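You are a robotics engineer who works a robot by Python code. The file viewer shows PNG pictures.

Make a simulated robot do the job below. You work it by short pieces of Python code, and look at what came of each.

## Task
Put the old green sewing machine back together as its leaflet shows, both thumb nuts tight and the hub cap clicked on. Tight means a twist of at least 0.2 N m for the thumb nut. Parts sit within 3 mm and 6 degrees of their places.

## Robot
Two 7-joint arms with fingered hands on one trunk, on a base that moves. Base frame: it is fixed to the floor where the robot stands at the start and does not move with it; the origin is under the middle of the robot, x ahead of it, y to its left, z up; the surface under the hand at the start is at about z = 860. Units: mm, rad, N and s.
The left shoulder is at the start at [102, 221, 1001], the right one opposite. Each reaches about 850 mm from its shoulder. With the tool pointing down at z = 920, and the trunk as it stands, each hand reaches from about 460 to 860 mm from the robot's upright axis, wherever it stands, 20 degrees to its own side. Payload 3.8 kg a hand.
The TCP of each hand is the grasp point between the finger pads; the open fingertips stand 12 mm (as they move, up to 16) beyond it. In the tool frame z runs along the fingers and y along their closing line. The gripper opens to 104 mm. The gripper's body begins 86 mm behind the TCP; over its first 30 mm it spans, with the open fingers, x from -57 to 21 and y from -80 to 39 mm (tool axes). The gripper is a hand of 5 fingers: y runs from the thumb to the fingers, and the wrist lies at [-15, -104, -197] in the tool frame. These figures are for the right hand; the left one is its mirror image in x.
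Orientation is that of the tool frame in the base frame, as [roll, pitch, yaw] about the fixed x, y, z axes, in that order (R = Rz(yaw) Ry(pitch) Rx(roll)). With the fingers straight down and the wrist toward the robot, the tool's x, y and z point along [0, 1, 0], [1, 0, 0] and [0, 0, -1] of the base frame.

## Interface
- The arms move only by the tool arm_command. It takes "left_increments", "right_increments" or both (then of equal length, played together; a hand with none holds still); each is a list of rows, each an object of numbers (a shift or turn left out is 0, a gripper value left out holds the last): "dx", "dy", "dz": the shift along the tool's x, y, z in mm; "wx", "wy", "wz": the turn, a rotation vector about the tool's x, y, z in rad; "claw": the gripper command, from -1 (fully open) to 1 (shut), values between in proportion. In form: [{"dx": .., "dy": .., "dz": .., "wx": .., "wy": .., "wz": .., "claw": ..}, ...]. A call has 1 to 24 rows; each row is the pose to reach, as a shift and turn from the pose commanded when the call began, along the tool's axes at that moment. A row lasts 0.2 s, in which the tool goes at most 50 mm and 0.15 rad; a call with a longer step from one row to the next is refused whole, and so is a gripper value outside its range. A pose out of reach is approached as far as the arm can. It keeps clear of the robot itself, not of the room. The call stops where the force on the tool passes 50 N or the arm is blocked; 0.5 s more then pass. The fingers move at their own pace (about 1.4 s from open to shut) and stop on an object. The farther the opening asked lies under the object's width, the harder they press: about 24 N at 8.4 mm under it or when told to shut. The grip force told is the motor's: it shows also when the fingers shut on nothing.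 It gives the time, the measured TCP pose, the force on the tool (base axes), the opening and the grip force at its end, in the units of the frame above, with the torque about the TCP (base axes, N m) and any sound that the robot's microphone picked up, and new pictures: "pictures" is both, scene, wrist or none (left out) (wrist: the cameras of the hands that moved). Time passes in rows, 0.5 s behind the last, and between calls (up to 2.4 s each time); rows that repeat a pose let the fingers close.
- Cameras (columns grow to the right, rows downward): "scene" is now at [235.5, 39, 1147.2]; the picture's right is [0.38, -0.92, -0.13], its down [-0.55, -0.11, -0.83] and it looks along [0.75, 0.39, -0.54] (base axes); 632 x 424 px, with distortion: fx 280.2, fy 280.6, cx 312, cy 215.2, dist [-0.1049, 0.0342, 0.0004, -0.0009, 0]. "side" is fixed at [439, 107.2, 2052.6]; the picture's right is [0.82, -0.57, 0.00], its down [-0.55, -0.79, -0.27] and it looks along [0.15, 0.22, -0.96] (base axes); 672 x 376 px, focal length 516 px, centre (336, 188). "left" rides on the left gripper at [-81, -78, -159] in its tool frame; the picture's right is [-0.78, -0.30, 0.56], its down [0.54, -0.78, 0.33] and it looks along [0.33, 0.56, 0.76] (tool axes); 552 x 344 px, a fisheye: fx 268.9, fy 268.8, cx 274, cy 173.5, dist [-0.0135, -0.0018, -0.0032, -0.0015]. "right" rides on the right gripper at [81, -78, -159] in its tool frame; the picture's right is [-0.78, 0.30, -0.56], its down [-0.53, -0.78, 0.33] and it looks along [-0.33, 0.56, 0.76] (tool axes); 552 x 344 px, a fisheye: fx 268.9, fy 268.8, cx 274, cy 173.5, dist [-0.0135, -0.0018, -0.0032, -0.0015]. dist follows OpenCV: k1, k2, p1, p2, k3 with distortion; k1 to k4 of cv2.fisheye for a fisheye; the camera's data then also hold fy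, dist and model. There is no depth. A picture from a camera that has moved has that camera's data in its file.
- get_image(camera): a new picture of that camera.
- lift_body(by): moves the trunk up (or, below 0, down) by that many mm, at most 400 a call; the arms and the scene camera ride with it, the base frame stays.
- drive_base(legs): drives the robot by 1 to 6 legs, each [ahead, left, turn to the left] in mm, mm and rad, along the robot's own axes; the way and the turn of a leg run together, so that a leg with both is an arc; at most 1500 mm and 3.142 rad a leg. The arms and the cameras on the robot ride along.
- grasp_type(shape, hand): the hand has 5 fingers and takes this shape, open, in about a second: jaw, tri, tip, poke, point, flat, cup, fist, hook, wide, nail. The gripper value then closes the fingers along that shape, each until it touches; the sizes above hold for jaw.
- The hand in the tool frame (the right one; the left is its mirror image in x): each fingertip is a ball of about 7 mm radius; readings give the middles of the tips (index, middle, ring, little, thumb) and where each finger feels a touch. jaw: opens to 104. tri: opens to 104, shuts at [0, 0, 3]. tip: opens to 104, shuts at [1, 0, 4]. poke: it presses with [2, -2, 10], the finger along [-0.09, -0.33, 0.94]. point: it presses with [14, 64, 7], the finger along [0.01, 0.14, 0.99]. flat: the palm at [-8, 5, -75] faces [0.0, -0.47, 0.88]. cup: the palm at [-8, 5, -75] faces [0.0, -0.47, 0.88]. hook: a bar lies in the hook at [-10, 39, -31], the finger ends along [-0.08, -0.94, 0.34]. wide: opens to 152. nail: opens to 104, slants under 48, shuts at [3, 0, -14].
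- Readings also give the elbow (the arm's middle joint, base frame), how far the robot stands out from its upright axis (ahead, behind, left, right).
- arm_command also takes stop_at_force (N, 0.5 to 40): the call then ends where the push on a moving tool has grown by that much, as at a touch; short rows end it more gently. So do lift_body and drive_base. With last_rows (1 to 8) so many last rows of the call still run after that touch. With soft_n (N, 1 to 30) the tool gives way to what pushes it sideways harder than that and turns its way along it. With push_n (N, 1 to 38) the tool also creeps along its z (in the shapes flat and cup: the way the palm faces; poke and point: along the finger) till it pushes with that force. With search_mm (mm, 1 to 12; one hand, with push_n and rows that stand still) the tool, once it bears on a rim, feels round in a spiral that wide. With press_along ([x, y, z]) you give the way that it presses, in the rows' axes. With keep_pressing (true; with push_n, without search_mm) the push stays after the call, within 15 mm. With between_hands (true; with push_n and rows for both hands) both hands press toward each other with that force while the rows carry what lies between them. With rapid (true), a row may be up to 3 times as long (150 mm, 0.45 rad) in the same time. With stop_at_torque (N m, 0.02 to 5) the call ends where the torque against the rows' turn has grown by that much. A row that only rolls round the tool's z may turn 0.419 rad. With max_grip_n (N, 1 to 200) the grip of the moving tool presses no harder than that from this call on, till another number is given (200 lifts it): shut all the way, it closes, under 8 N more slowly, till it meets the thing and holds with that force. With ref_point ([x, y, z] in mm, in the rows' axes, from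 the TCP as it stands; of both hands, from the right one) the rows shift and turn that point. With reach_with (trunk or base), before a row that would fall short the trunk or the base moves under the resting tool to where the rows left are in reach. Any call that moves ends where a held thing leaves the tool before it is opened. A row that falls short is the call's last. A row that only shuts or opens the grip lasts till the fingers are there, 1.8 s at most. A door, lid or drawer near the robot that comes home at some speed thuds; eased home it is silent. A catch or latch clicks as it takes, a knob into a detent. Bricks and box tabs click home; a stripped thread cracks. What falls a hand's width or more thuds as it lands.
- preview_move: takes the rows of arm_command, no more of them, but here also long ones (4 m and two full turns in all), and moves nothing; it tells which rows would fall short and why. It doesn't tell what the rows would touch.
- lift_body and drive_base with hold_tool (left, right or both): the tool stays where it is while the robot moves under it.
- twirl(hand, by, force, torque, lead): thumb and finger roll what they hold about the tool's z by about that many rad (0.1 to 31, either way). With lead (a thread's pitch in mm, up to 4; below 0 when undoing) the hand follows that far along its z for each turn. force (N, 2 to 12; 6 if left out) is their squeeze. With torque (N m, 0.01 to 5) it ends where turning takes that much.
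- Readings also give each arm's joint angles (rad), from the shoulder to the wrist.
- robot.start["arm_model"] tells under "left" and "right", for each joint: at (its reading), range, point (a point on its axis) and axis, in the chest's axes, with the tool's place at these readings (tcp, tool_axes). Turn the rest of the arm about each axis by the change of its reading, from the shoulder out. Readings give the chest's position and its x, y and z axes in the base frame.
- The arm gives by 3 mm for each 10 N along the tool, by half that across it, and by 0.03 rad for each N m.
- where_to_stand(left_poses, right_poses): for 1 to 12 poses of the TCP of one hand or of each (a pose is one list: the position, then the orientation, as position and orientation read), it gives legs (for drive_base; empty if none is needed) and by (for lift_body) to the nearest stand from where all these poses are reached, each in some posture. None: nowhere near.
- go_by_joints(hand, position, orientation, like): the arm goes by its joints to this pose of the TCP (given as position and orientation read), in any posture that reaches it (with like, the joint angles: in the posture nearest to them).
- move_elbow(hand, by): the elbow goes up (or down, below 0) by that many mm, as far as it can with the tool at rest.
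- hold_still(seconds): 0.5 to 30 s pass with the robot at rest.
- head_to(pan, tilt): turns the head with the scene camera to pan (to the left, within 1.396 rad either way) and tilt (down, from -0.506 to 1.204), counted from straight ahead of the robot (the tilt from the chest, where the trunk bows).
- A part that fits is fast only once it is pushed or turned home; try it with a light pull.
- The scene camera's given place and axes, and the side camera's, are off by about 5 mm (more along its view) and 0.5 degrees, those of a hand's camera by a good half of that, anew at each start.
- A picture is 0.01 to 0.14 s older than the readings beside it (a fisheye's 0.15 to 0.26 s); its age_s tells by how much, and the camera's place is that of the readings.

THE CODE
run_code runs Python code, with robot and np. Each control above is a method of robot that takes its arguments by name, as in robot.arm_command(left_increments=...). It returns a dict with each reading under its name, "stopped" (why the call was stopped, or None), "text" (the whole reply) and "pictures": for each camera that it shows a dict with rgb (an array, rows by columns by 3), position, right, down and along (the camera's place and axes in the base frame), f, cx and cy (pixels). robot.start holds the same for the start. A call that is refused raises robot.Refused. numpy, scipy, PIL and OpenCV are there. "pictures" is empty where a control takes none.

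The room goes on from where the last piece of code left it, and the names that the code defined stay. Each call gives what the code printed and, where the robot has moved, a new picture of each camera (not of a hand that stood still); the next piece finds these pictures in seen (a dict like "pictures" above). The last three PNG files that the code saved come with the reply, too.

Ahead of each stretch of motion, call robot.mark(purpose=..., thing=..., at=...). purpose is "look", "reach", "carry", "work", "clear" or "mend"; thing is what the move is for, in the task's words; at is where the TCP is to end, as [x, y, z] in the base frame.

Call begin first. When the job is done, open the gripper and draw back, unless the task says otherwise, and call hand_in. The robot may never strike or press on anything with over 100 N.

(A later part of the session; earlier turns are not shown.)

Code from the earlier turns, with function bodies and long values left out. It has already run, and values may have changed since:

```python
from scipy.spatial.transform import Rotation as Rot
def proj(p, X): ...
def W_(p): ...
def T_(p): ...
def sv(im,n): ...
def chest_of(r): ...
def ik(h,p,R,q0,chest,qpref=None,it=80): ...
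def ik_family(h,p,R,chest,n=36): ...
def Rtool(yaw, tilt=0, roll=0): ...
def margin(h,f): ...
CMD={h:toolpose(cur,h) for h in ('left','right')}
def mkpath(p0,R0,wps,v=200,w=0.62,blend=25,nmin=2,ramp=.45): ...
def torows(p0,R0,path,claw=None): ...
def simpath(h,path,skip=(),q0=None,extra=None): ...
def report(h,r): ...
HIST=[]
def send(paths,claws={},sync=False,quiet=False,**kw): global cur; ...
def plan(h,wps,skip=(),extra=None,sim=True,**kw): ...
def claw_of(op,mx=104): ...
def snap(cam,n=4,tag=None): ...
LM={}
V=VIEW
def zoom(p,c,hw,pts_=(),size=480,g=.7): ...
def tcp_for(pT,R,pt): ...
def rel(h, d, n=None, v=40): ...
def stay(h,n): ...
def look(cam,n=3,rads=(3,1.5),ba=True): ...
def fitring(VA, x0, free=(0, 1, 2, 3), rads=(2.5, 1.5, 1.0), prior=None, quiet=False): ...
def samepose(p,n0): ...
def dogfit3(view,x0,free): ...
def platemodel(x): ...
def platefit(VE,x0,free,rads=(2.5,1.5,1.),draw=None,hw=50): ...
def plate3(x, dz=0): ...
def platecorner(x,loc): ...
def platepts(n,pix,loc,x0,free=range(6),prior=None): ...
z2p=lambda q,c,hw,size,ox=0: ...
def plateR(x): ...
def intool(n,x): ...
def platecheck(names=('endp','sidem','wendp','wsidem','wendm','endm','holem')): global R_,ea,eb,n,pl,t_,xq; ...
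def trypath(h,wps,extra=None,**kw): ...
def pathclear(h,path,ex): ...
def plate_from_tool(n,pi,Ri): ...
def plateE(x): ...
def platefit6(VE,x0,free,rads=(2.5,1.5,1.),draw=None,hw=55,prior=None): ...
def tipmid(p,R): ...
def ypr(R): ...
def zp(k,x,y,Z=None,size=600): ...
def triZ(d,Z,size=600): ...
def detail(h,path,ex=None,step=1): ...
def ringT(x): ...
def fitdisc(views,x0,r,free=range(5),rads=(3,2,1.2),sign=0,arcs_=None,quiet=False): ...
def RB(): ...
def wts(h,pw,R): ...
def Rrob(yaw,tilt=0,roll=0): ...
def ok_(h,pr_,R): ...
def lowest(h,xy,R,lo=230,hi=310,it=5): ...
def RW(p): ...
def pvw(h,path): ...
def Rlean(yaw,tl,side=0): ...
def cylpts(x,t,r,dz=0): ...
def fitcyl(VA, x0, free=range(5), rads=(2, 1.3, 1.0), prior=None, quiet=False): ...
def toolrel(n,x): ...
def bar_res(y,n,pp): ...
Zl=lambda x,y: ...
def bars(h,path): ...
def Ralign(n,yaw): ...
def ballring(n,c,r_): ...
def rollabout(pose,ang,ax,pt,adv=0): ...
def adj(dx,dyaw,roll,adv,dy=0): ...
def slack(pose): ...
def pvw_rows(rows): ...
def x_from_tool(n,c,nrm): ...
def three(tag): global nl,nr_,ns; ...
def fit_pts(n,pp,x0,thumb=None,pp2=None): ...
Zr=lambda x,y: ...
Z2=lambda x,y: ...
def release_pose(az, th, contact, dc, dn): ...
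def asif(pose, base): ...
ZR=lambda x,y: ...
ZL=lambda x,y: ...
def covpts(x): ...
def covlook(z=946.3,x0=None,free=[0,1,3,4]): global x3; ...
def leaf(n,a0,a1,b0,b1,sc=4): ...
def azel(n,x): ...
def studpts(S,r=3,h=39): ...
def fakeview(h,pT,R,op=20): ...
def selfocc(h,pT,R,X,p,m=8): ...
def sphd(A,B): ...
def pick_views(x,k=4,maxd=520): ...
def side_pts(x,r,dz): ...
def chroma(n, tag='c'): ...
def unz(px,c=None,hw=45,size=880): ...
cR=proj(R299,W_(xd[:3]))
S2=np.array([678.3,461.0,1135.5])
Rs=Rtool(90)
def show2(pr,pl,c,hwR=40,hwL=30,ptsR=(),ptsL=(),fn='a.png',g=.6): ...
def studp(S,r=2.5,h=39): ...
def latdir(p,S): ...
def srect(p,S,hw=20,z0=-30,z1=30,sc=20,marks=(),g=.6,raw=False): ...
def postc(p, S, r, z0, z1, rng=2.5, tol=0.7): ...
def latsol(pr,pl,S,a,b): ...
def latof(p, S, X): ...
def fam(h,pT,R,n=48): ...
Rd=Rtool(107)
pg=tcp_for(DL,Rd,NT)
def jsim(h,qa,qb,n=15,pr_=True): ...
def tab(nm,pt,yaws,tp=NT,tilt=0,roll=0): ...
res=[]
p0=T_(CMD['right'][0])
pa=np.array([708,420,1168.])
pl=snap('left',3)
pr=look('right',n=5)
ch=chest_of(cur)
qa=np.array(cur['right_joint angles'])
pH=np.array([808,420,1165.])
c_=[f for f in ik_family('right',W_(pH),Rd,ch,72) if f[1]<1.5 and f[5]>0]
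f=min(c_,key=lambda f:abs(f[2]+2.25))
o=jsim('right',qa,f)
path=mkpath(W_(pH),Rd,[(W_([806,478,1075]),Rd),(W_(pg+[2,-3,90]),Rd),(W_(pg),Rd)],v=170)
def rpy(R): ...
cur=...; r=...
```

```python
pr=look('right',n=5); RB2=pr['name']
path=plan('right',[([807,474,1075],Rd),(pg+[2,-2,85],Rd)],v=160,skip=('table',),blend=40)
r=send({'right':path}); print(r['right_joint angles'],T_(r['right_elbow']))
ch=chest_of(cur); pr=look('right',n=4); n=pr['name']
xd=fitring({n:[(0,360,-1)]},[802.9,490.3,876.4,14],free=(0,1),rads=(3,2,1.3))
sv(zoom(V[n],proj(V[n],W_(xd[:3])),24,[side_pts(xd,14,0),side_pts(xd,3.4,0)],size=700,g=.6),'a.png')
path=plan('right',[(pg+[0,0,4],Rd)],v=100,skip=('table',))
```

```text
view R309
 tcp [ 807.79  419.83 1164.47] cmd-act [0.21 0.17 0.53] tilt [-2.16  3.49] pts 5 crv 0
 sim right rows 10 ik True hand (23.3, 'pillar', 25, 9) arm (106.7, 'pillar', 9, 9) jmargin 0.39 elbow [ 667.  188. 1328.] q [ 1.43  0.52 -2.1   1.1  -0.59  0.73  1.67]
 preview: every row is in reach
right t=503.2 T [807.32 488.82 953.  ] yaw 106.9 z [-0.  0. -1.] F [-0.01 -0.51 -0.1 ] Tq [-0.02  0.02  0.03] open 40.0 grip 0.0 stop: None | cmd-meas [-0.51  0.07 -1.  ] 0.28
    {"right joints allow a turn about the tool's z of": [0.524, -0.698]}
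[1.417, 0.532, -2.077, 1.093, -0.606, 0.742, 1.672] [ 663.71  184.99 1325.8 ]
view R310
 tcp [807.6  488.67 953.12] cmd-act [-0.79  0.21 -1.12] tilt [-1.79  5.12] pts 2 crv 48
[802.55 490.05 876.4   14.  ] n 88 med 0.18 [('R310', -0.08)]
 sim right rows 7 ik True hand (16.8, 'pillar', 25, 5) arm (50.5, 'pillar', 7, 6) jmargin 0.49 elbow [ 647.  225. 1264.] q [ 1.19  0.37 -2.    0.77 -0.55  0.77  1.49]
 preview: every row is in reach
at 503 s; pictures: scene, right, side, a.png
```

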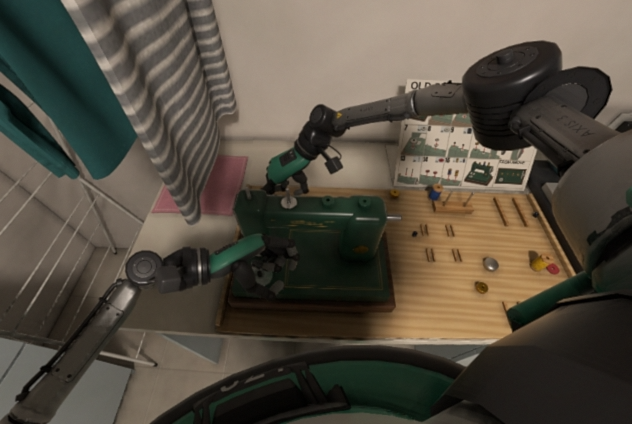

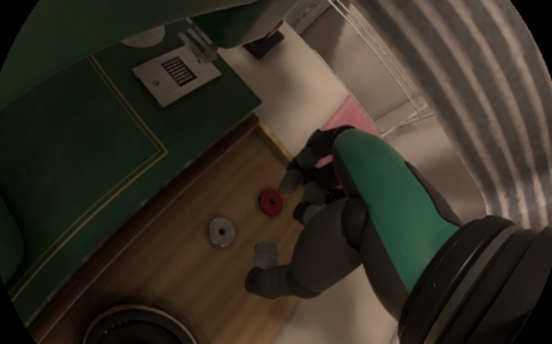

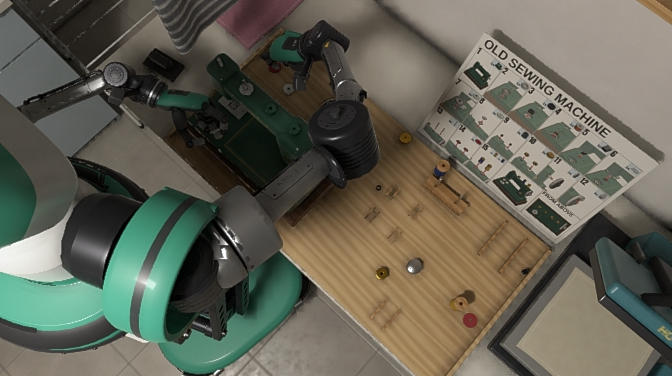

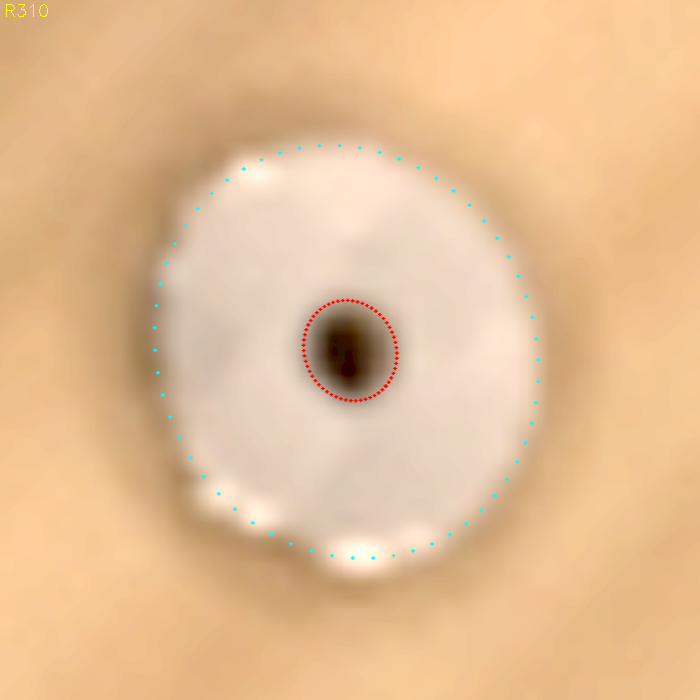

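```python
NT=np.array([-0.2,-0.8,-7.]); DL=np.r_[xd[:2],873.]
pg=tcp_for(DL+[0,0,4],Rd,NT)+[-0.7,0.2,-1.1]
path=plan('right',[(pg,Rd)],v=80,skip=('table',),ramp=.6)
r=send({'right':path}); print(r['right_joint angles'],T_(r['right_elbow']))
pr=look('right',ba=False); n=pr['name']
xd=fitring({n:[(0,360,-1)]},[802.6,490.1,876.4,14],free=(0,1),rads=(3,2,1.3)); print(toolrel(n,np.r_[xd[:3],0,0]))
sv(zoom(V[n],proj(V[n],W_(xd[:3])),45,[side_pts(xd,14,0),side_pts(xd,3.4,0)],size=880,g=.6),'a.png')
```

```text
sim right rows 9 ik True hand (13.8, 'pillar', 25, 8) arm (48.4, 'pillar', 8, 8) jmargin 0.48 elbow [ 647.  223. 1264.] q [ 1.18  0.38 -2.01  0.78 -0.56  0.76  1.5 ]
 preview: every row is in reach
right t=505.3 T [800.85 491.93 869.9 ] yaw 107.1 z [-0.01  0.01 -1.  ] F [-0.84 -0.53  0.2 ] Tq [-0.05 -0.01  0.02] open 40.0 grip 0.1 stop: None | cmd-meas [ 0.58 -0.97 -1.  ] 0.49
    {"right joints allow a turn about the tool's z of": [0.698, -0.175]}
[1.183, 0.382, -1.995, 0.78, -0.56, 0.763, 1.494] [ 644.59  222.26 1263.7 ]
view R311
 tcp [801.11 492.09 869.9 ] cmd-act [ 0.32 -1.13 -1.  ] tilt [-4.58  4.57] pts 1 crv 17
[802.9  489.48 876.4   14.  ] n 79 med 0.30 [('R311', -0.0)]
(array([-0.92, -2.98, -6.52]), array([ 0.  ,  0.01, -1.  ]))
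at 505 s; pictures: scene, right, side, a.png
```

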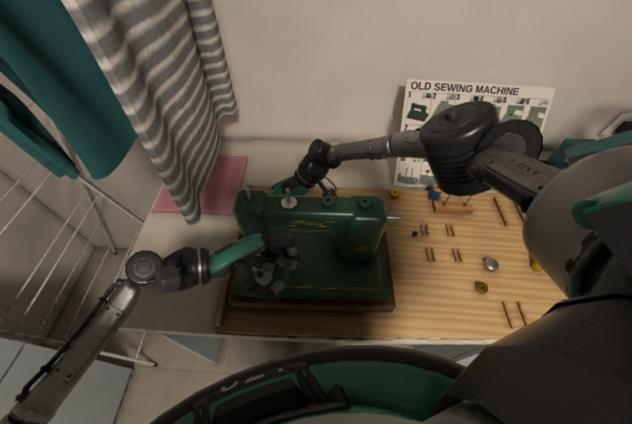

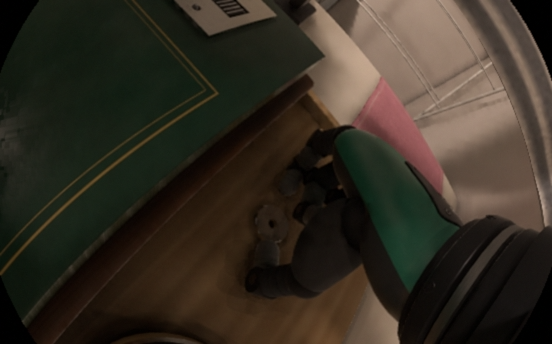

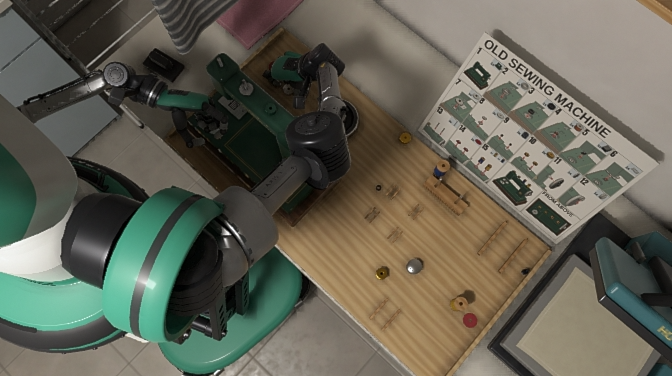

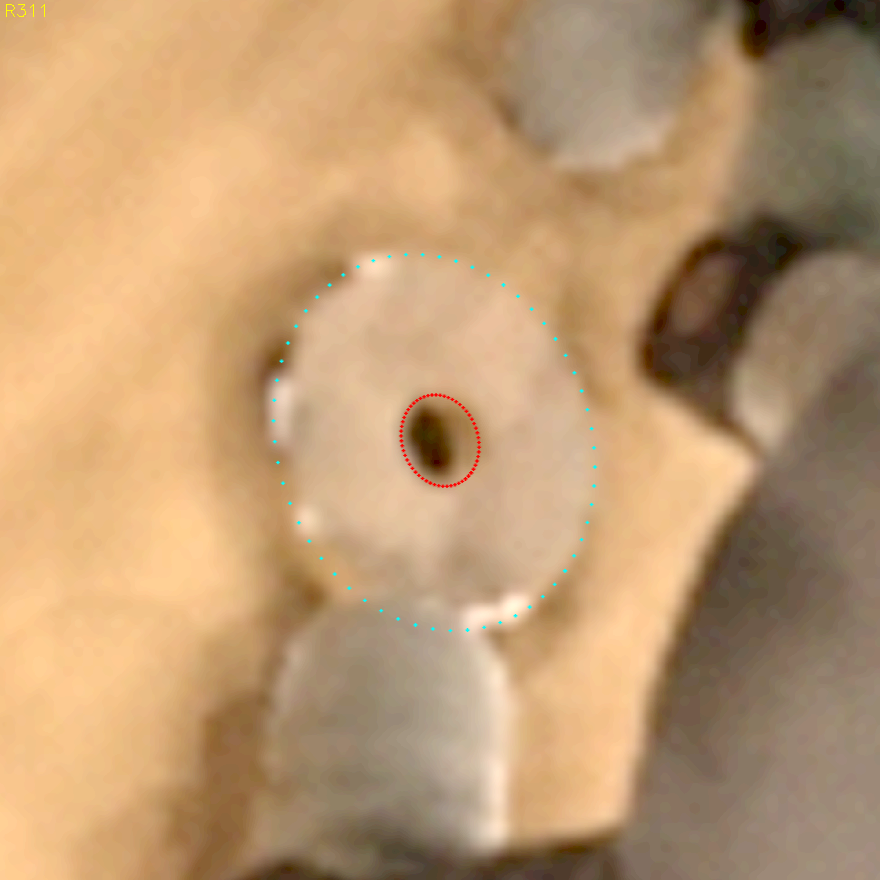

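```python
def nailgrip(h,dtool,g=6,push=3,dz=-2.0,nclose=5):
    R=CMD[h][1]; d=T_(R@np.array([dtool[0],dtool[1],0.])); d[2]=dz
    r=send({h:rel(h,d,n=2)+[rel(h,d,n=1)[0]]*3},push_n=push)
    if r['stopped']: return r
    CMD[h]=(W_(np.r_[T_(CMD[h][0])[:2],T_(r[h+'_position'])[2]-1.2]),R)
    r=send({h:stay(h,nclose)},{h:1.0},push_n=push,max_grip_n=g); print(r[h+'_fingertips'][0],r[h+'_fingertips'][4]); return r
r=nailgrip('right',[-0.6,-2.0])
p1_=snap('right',3)
tc=r.get('right_touch'); ok=r['right_opening']>20 and r['right_opening']<26 and r['right_finger_force']>4; print(ok)
if ok:
    robot.mark(purpose='carry',thing='tension disc (second silver disc)',at=list(W_(tcp_for([678.3,461,1105],Rd,NT))))
    r=send({'right':rel('right',[0.5,-0.5,32],n=4)})
    pr=look('right',ba=False); sv(np.hstack([zoom(q,cR,45,[],size=880,g=.6) for q in (p1_,pr)]),'a.png')
else: sv(zoom(p1_,cR,45,[],size=880,g=.6),'a.png')
```

```text
right t=507.0 T [803.65 490.68 864.1 ] yaw 107.1 z [-0.    0.01 -1.  ] F [ 0.42 -0.4   3.8 ] Tq [-0.04  0.01  0.  ] open 33.8 grip 0.0 stop: None | cmd-meas [-1.06 -1.46  2.8 ] 0.33
    {'left_mean force': [-0.24, 0.03, 0.14], 'right_mean force': [0.52, -0.39, 2.58], 'right_touch': [[5.9, 19.4, -7.5], None, None, None, [-0.7, -24.6, -7.2]], "right joints allow a turn about the tool's z of": [0.873, -0.175]}
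right t=508.5 T [803.53 490.19 864.6 ] yaw 107.1 z [-0.    0.01 -1.  ] F [ 0.03 -0.31  2.5 ] Tq [0.02 0.01 0.01] open 22.3 grip 5.6 stop: None | cmd-meas [-0.95 -0.97 -1.7 ] 0.33
    {'left_mean force': [0.13, 0.29, -0.08], 'right_mean force': [-0.27, 0.47, 3.63], 'right_touch': [[1.7, 12.5, -8.4], None, None, None, [-0.4, -14.6, -8.6]], "right joints allow a turn about the tool's z of": [2.967, -0.175]}
[2.8, 17.7, -13.6] [2.3, -19.5, -14.6]
view R312
True
right t=509.8 T [801.77 490.08 896.7 ] yaw 107.1 z [-0.    0.01 -1.  ] F [-0.11  0.43 -0.5 ] Tq [-0.02 -0.03 -0.03] open 22.1 grip 5.9 stop: None | cmd-meas [ 1.32 -1.36 -1.8 ] 0.33
    {'right_touch': [[-0.6, 13.9, -7.7], None, None, None, [0.2, -14.4, -8.0]], "right joints allow a turn about the tool's z of": [0.698, -0.349]}
view R313
 tcp [803.1  490.01 896.31] cmd-act [-0.02 -1.29 -1.41] tilt [-0.52  4.89] pts 1 crv 22
at 510 s; pictures: scene, right, side, a.png
```

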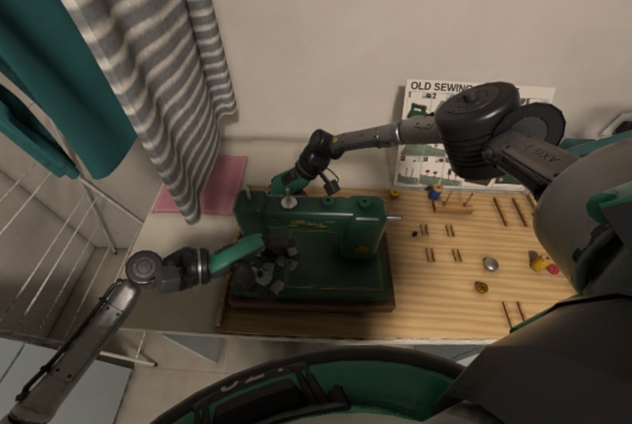

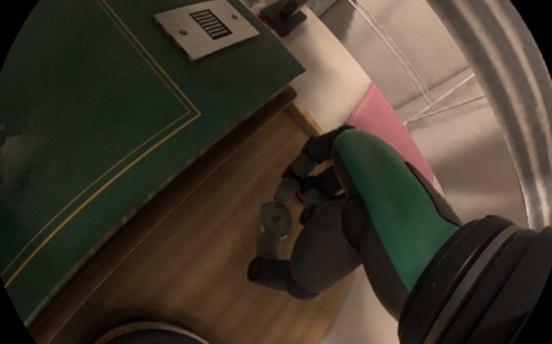

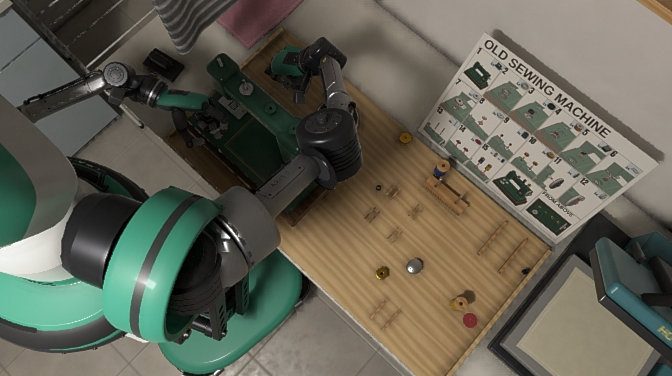

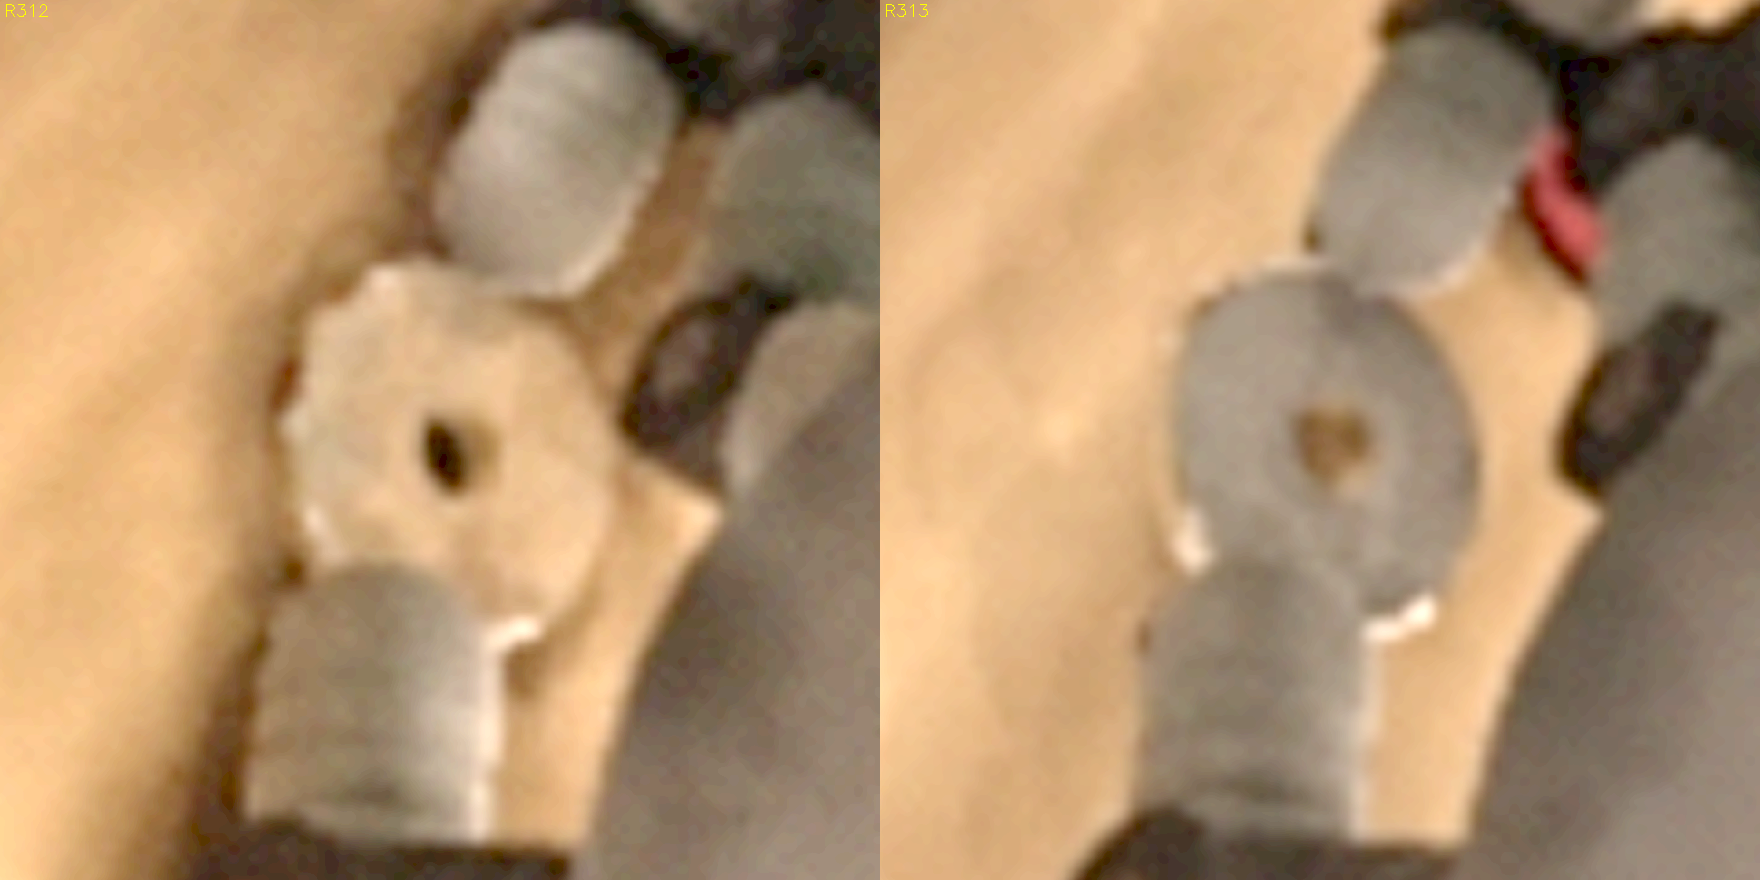

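```python
S2=np.array([678.8,461.5,1135.3]); DB=np.array([-0.5,-1.0,-7.0]); ex=[list(DB-[0,0,1.6])+[14]]
pS=tcp_for(S2+[0,0,12],Rd,DB)
pathR=plan('right',[([805,486,990],Rd),([800,475,1130],Rd),([745,463,1160],Rd),([695,461,1152],Rd),(pS,Rd)],v=150,extra=ex,blend=30,skip=('stud2',)); detail('right',pathR,ex,2)
r=send({'right':pathR}); print(r['right_joint angles'])
pr=look('right'); pl=snap('left',3); samepose(pl,'L302')
a=postc(pr,S2,2.7,-28,-20); b=postc(pl,S2,2.5,-12,-2); print(a,b,azel(pr['name'],S2))
sv(np.hstack([srect(pr,S2,20,-40,40,20,[a[0]+np.array([-2.5,0,2.5])]),srect(pl,S2,20,-40,40,20,[b[0]+np.array([-2.5,0,2.5])])]),'a.png')
```

```text
sim right rows 15 ik True hand (14.3, 'pillar', 25, 0) arm (71.0, 'pillar', 8, 0) jmargin 0.26 elbow [ 630.   77. 1465.] q [ 2.09  0.88 -2.31  2.01 -0.88  0.64  2.3 ]
 preview: every row is in reach
0 [803. 489. 901.] (14.3, 'pillar', 25) (24.0, 'table') (71.0, 'pillar') [ 1.28  0.46 -2.03  0.94 -0.59  0.73  1.58] m0.53 dsw 585 
2 [804. 487. 949.] (19.4, 'pillar', 25) (52.9, 'bed') (103.1, 'pillar') [ 1.41  0.54 -2.08  1.11 -0.62  0.73  1.68] m0.49 dsw 563 
4 [ 804.  485. 1007.] (62.8, 'pillar', 25) (84.6, 'bed') (140.4, 'pillar') [ 1.56  0.61 -2.11  1.26 -0.65  0.75  1.79] m0.45 dsw 541 
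6 [ 802.  480. 1065.] (68.8, 'head', 15) (86.5, 'head') (182.0, 'pillar') [ 1.71  0.67 -2.13  1.38 -0.67  0.79  1.88] m0.43 dsw 522 
8 [ 798.  475. 1122.] (79.2, 'head', 15) (86.0, 'head') (193.3, 'rack') [ 1.84  0.73 -2.14  1.47 -0.68  0.85  1.96] m0.42 dsw 507 
10 [ 755.  466. 1153.] (70.0, 'stud1', 15) (65.4, 'stud2') (215.6, 'rack') [ 1.98  0.82 -2.19  1.7  -0.74  0.81  2.1 ] m0.37 dsw 461 
12 [ 701.  462. 1151.] (48.0, 'stud2', 24) (17.5, 'stud2') (221.4, 'boss2') [ 2.08  0.88 -2.27  1.93 -0.83  0.71  2.24] m0.30 dsw 407 
14 [ 678.  462. 1140.] (31.5, 'stud2', 24) (-1.1, 'stud2') (208.2, 'boss2') [ 2.09  0.88 -2.31  2.01 -0.88  0.64  2.3 ] m0.26 dsw 386 
right t=513.2 T [ 677.79  462.17 1141.9 ] yaw 107.1 z [-0.  0. -1.] F [ 0.15 -0.24 -0.2 ] Tq [0. 0. 0.] open 21.8 grip 5.9 stop: None | cmd-meas [ 0.23  0.14 -1.6 ] 0.22
    {'right_touch': [[-0.1, 13.2, -8.6], None, None, None, [0.5, -14.9, -8.3]], "right joints allow a turn about the tool's z of": [0.349, -5.585]}
[2.049, 0.915, -2.248, 2.007, -0.927, 0.672, 2.325]
view R314
 tcp [ 678.19  462.56 1142.62] cmd-act [-0.16 -0.25 -2.32] tilt [-0.49  4.  ] pts 4 crv 0
view L315
(np.float64(0.3), np.float64(2.85)) (np.float64(-0.55), np.float64(2.45)) (203, -119, 56)
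at 513 s; pictures: scene, right, side, a.png
```

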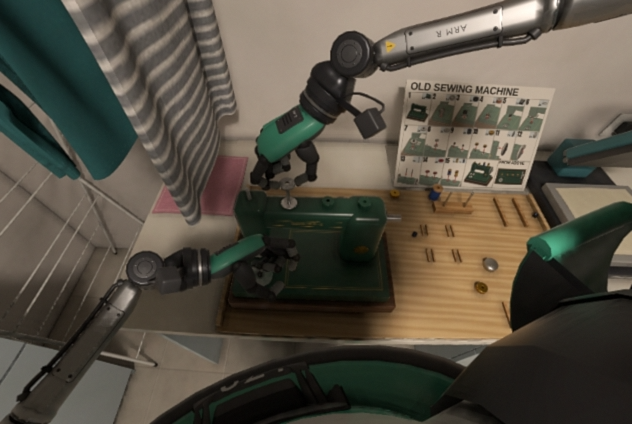

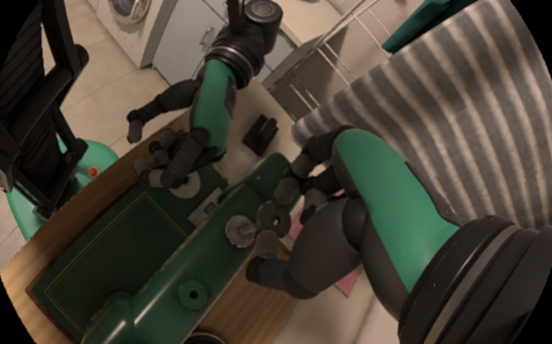

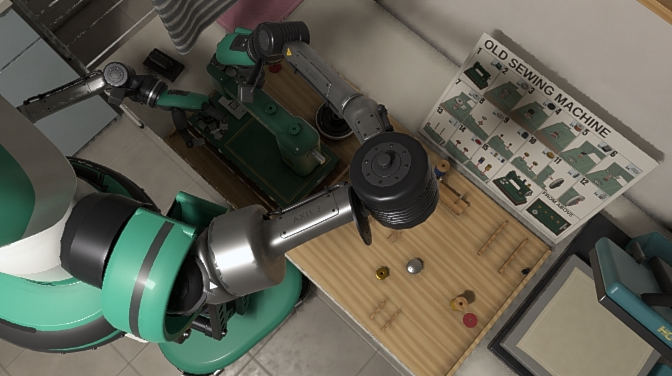

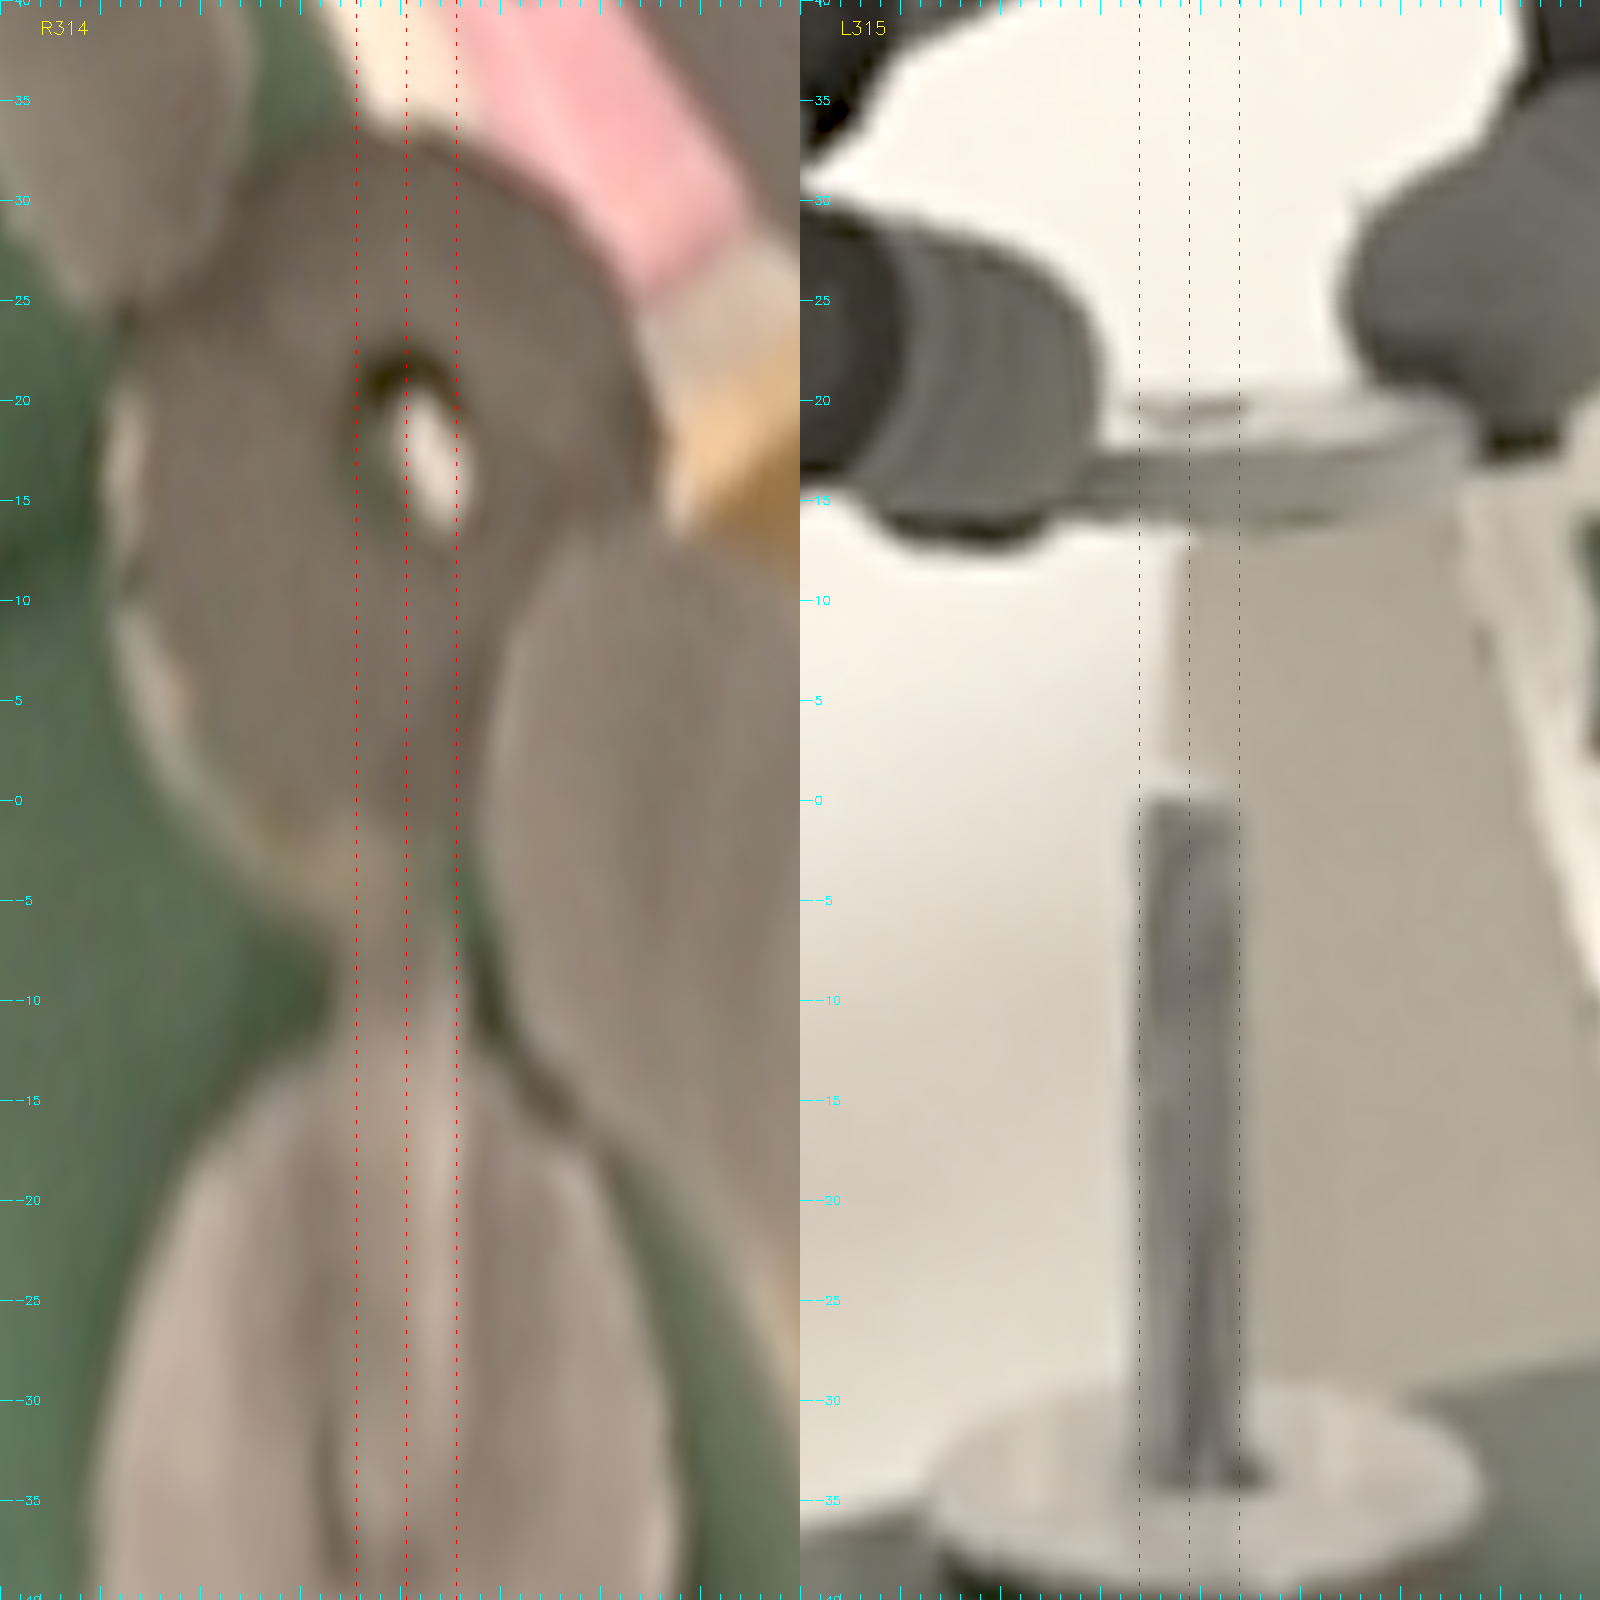

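```python
path=rel('right',[0,0,-48.5],v=25)
r=send({'right':path},stop_at_force=1.8)
if not r['stopped']: CMD['right']=path[-1]
pr=snap('right',3); pl=snap('left',3); samepose(pl,'L302')
sv(np.hstack([srect(pr,S2,20,-55,20,18),srect(pl,S2,20,-55,20,18)]),'a.png')
```

```text
right t=516.0 T [ 679.15  463.6  1095.4 ] yaw 107.1 z [-0.    0.01 -1.  ] F [ 0.74 -0.37  0.  ] Tq [ 0.02  0.03 -0.03] open 22.2 grip 5.9 stop: stopped in row 10 (right hand): the force on the tool changed by as much as was asked; the commanded pose now lies on the row's line, as far along as the tool got | cmd-meas [-1.12 -1.29 -3.6 ] 0.35
    {'right_touch': [[-0.8, 12.5, -9.6], None, None, None, [-0.4, -14.5, -7.5]], "right joints allow a turn about the tool's z of": [0.349, -5.585], 'stopped in row 10 (right hand)': "the force on the tool changed by as much as was asked; the commanded pose now lies on the row's line, as far along as the tool got"}
view R316
view L317
at 516 s; pictures: scene, right, side, a.png
```

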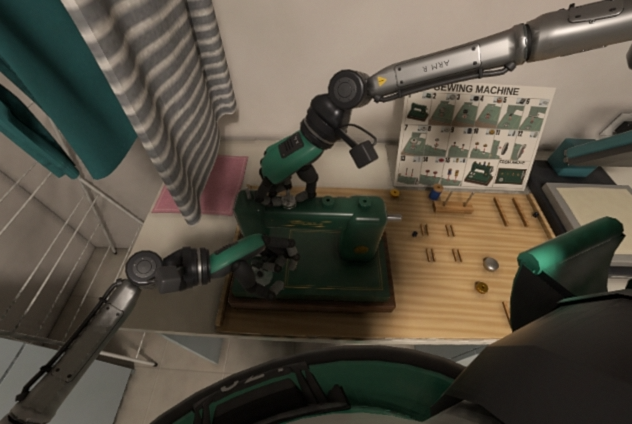

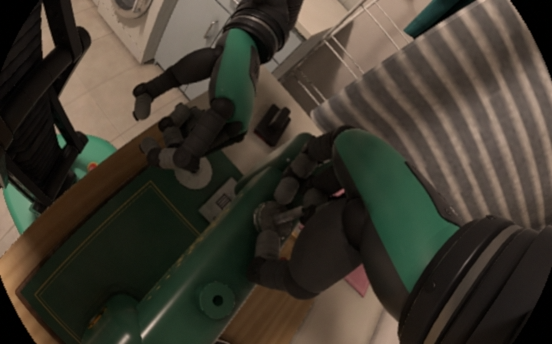

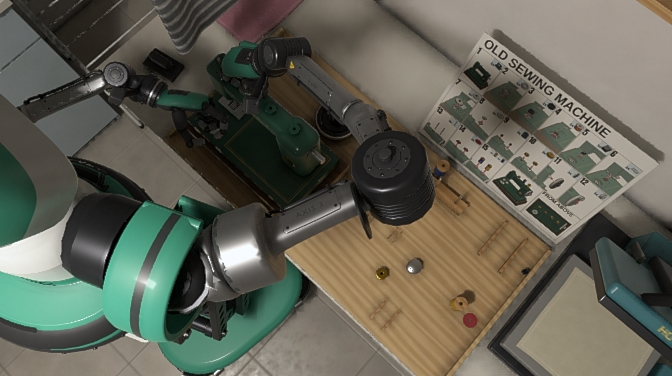

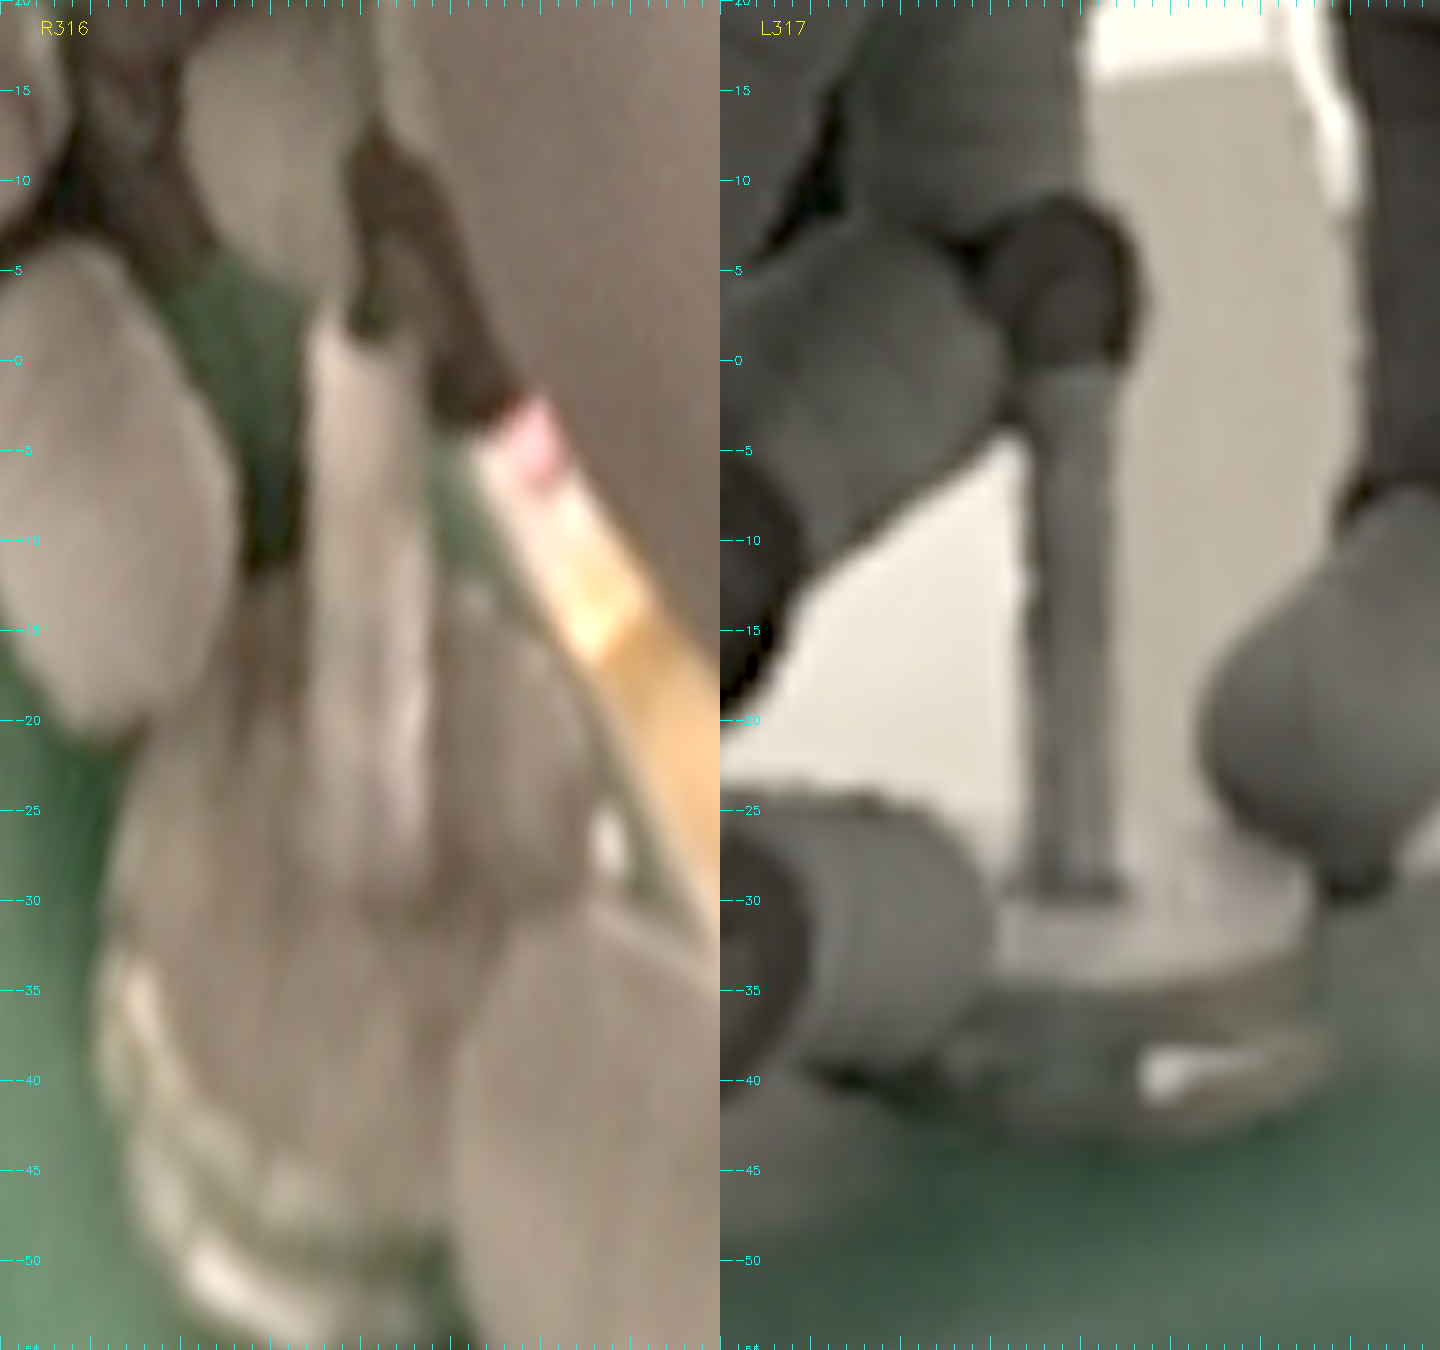

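```python
ch=chest_of(cur)
sel=pick_views([763,156,880],4,700); print(sel)
SP1=np.array([763.5,154.5,873.])
CMD['right']=(CMD['right'][0],Rd); p0=T_(CMD['right'][0])
for yw in (30,45):
    Rg=Rtool(yw); pg=tcp_for(SP1,Rg,NT)
    path=mkpath(*CMD['right'],[(W_(p0+[0,-0.5,54]),Rd),(W_([715,330,1165]),Rtool(88)),(W_([765,190,1110]),Rtool(yw+22)),(W_(pg+[3,-5,110]),Rtool(yw+4)),(W_(pg+[0,0,40]),Rg)],v=190,blend=25,ramp=.4)
    detail('right',path); print(robot.preview_move(right_increments=torows(*CMD['right'],path[:24]))['text'].split('\n')[0])
```

```text
[('L192', (347, -171, 29)), ('R7', (457, 115, 80)), ('S0', (603, -162, 26)), ('R3', (666, -158, 54))]
0 [ 679.  464. 1105.] (2.1, 'stud2', 17)  (173.2, 'boss2') [ 1.93  0.91 -2.22  1.98 -1.01  0.63  2.33] m0.34 dsw 392 
1 [ 679.  463. 1132.] (25.4, 'stud2', 24)  (198.9, 'boss2') [ 1.99  0.93 -2.2   2.   -0.98  0.68  2.35] m0.36 dsw 388 
2 [ 684.  443. 1151.] (42.5, 'stud2', 15)  (216.6, 'boss2') [ 2.06  1.01 -2.22  2.05 -0.99  0.72  2.39] m0.34 dsw 381 
3 [ 694.  408. 1156.] (46.2, 'stud2', 15)  (222.1, 'boss2') [ 2.13  1.15 -2.28  2.09 -1.05  0.76  2.43] m0.29 dsw 376 
4 [ 704.  372. 1160.] (67.1, 'stud2', 15)  (232.1, 'boss2') [ 2.2   1.29 -2.33  2.13 -1.11  0.81  2.47] m0.24 dsw 374 
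5 [ 713.  337. 1163.] (74.8, 'boss2', 24)  (244.8, 'boss2') [ 2.26  1.44 -2.35  2.15 -1.18  0.89  2.5 ] m0.21 dsw 376 
6 [ 723.  308. 1156.] (76.1, 'pillar', 24)  (247.1, 'pillar') [ 2.29  1.57 -2.37  2.16 -1.28  0.93  2.57] m0.19 dsw 378 
7 [ 733.  281. 1146.] (74.0, 'pillar', 24)  (247.5, 'pillar') [ 2.29  1.68 -2.37  2.16 -1.38  0.96  2.63] m0.19 dsw 381 
8 [ 742.  254. 1135.] (69.8, 'pillar', 15)  (249.9, 'pillar') [ 2.28  1.78 -2.36  2.16 -1.47  0.97  2.69] m0.20 dsw 386 
9 [ 752.  227. 1124.] (72.5, 'pillar', 15)  (254.0, 'pillar') [ 2.26  1.86 -2.34  2.14 -1.55  0.98  2.74] m0.22 dsw 393 
10 [ 761.  200. 1113.] (86.8, 'pillar', 15)  (258.3, 'shaft') [ 2.24  1.93 -2.33  2.12 -1.62  0.97  2.8 ] m0.20 dsw 401 
11 [ 765.  183. 1087.] (94.0, 'pillar', 15)  (244.8, 'shaft') [ 2.21  1.96 -2.37  2.1  -1.7   0.9   2.86] m0.14 dsw 407 
12 [ 766.  173. 1051.] (103.0, 'pillar', 15)  (223.5, 'shaft') [ 2.19  1.98 -2.45  2.08 -1.79  0.79  2.93] m0.07 dsw 414 
13 [ 766.  162. 1016.] (107.6, 'shaft', 22)  (206.1, 'shaft') [ 2.21  2.   -2.56  2.03 -1.88  0.7   2.99] m0.01 dsw 423 NOIK
14 [767. 152. 980.] (89.4, 'shaft', 25)  (202.3, 'shaft') [ 2.04  1.88 -2.56  1.93 -1.77  0.47  2.99] m0.01 dsw 436 NOIK
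15 [766. 152. 943.] (62.4, 'shaft', 25)  (190.9, 'shaft') [ 1.82  1.67 -2.56  1.82 -1.61  0.21  2.99] m0.01 dsw 449 NOIK
16 [764. 154. 915.] (47.6, 'shaft', 25)  (179.6, 'shaft') [ 1.68  1.53 -2.56  1.75 -1.49  0.05  2.99] m0.01 dsw 461 NOIK
17 [764. 155. 906.] (44.5, 'shaft', 25)  (151.4, 'shaft') [ 1.61  1.5  -2.51  1.83  0.13 -0.22  1.4 ] m0.06 dsw 465 
every row is in reach
0 [ 679.  464. 1105.] (2.1, 'stud2', 17)  (173.2, 'boss2') [ 1.93  0.91 -2.22  1.98 -1.01  0.63  2.33] m0.34 dsw 392 
1 [ 679.  463. 1132.] (25.6, 'stud2', 24)  (199.1, 'boss2') [ 1.99  0.93 -2.2   2.   -0.98  0.68  2.35] m0.36 dsw 388 
2 [ 685.  443. 1152.] (42.5, 'stud2', 15)  (216.6, 'boss2') [ 2.06  1.01 -2.22  2.05 -0.99  0.72  2.39] m0.34 dsw 381 
3 [ 694.  407. 1156.] (46.4, 'stud2', 15)  (222.3, 'boss2') [ 2.13  1.15 -2.28  2.1  -1.05  0.76  2.43] m0.29 dsw 376 
4 [ 704.  371. 1160.] (67.7, 'stud2', 15)  (232.4, 'boss2') [ 2.2   1.29 -2.33  2.13 -1.11  0.82  2.47] m0.24 dsw 374 
5 [ 714.  336. 1163.] (74.9, 'boss2', 24)  (245.2, 'boss2') [ 2.26  1.44 -2.36  2.15 -1.18  0.89  2.5 ] m0.21 dsw 376 
6 [ 725.  302. 1154.] (74.8, 'boss2', 15)  (247.3, 'pillar') [ 2.28  1.57 -2.37  2.14 -1.25  0.95  2.51] m0.19 dsw 384 
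7 [ 737.  269. 1141.] (70.4, 'pillar', 15)  (249.5, 'pillar') [ 2.28  1.68 -2.37  2.12 -1.31  0.98  2.5 ] m0.19 dsw 395 
8 [ 749.  236. 1128.] (66.0, 'pillar', 15)  (255.4, 'pillar') [ 2.27  1.78 -2.37  2.08 -1.36  1.01  2.49] m0.20 dsw 409 
9 [ 760.  203. 1115.] (77.2, 'pillar', 15)  (264.0, 'pillar') [ 2.26  1.85 -2.36  2.03 -1.39  1.02  2.47] m0.21 dsw 425 
10 [ 765.  184. 1088.] (84.6, 'pillar', 15)  (254.1, 'shaft') [ 2.23  1.89 -2.39  2.   -1.44  0.95  2.48] m0.18 dsw 434 
11 [ 766.  173. 1052.] (92.9, 'pillar', 15)  (234.2, 'shaft') [ 2.21  1.91 -2.46  1.97 -1.5   0.84  2.51] m0.11 dsw 439 
12 [ 766.  162. 1016.] (101.3, 'shaft', 10)  (217.0, 'shaft') [ 2.19  1.9  -2.55  1.94 -1.55  0.71  2.56] m0.02 dsw 448 
13 [767. 153. 980.] (101.3, 'bed', 15)  (203.4, 'shaft') [ 2.02  1.8  -2.56  1.88 -1.51  0.49  2.61] m0.01 dsw 460 
14 [766. 153. 943.] (80.4, 'plinth', 15)  (185.6, 'shaft') [ 1.83  1.64 -2.55  1.82 -1.43  0.26  2.65] m0.02 dsw 472 
15 [764. 155. 915.] (61.3, 'table', 24)  (172.0, 'shaft') [ 1.7   1.52 -2.56  1.77 -1.36  0.1   2.66] m0.01 dsw 483 
16 [764. 155. 906.] (52.0, 'table', 24)  (167.9, 'shaft') [ 1.66  1.48 -2.55  1.75 -1.31  0.06  2.64] m0.02 dsw 487 
every row is in reach
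at 516 s; pictures: scene, side
```

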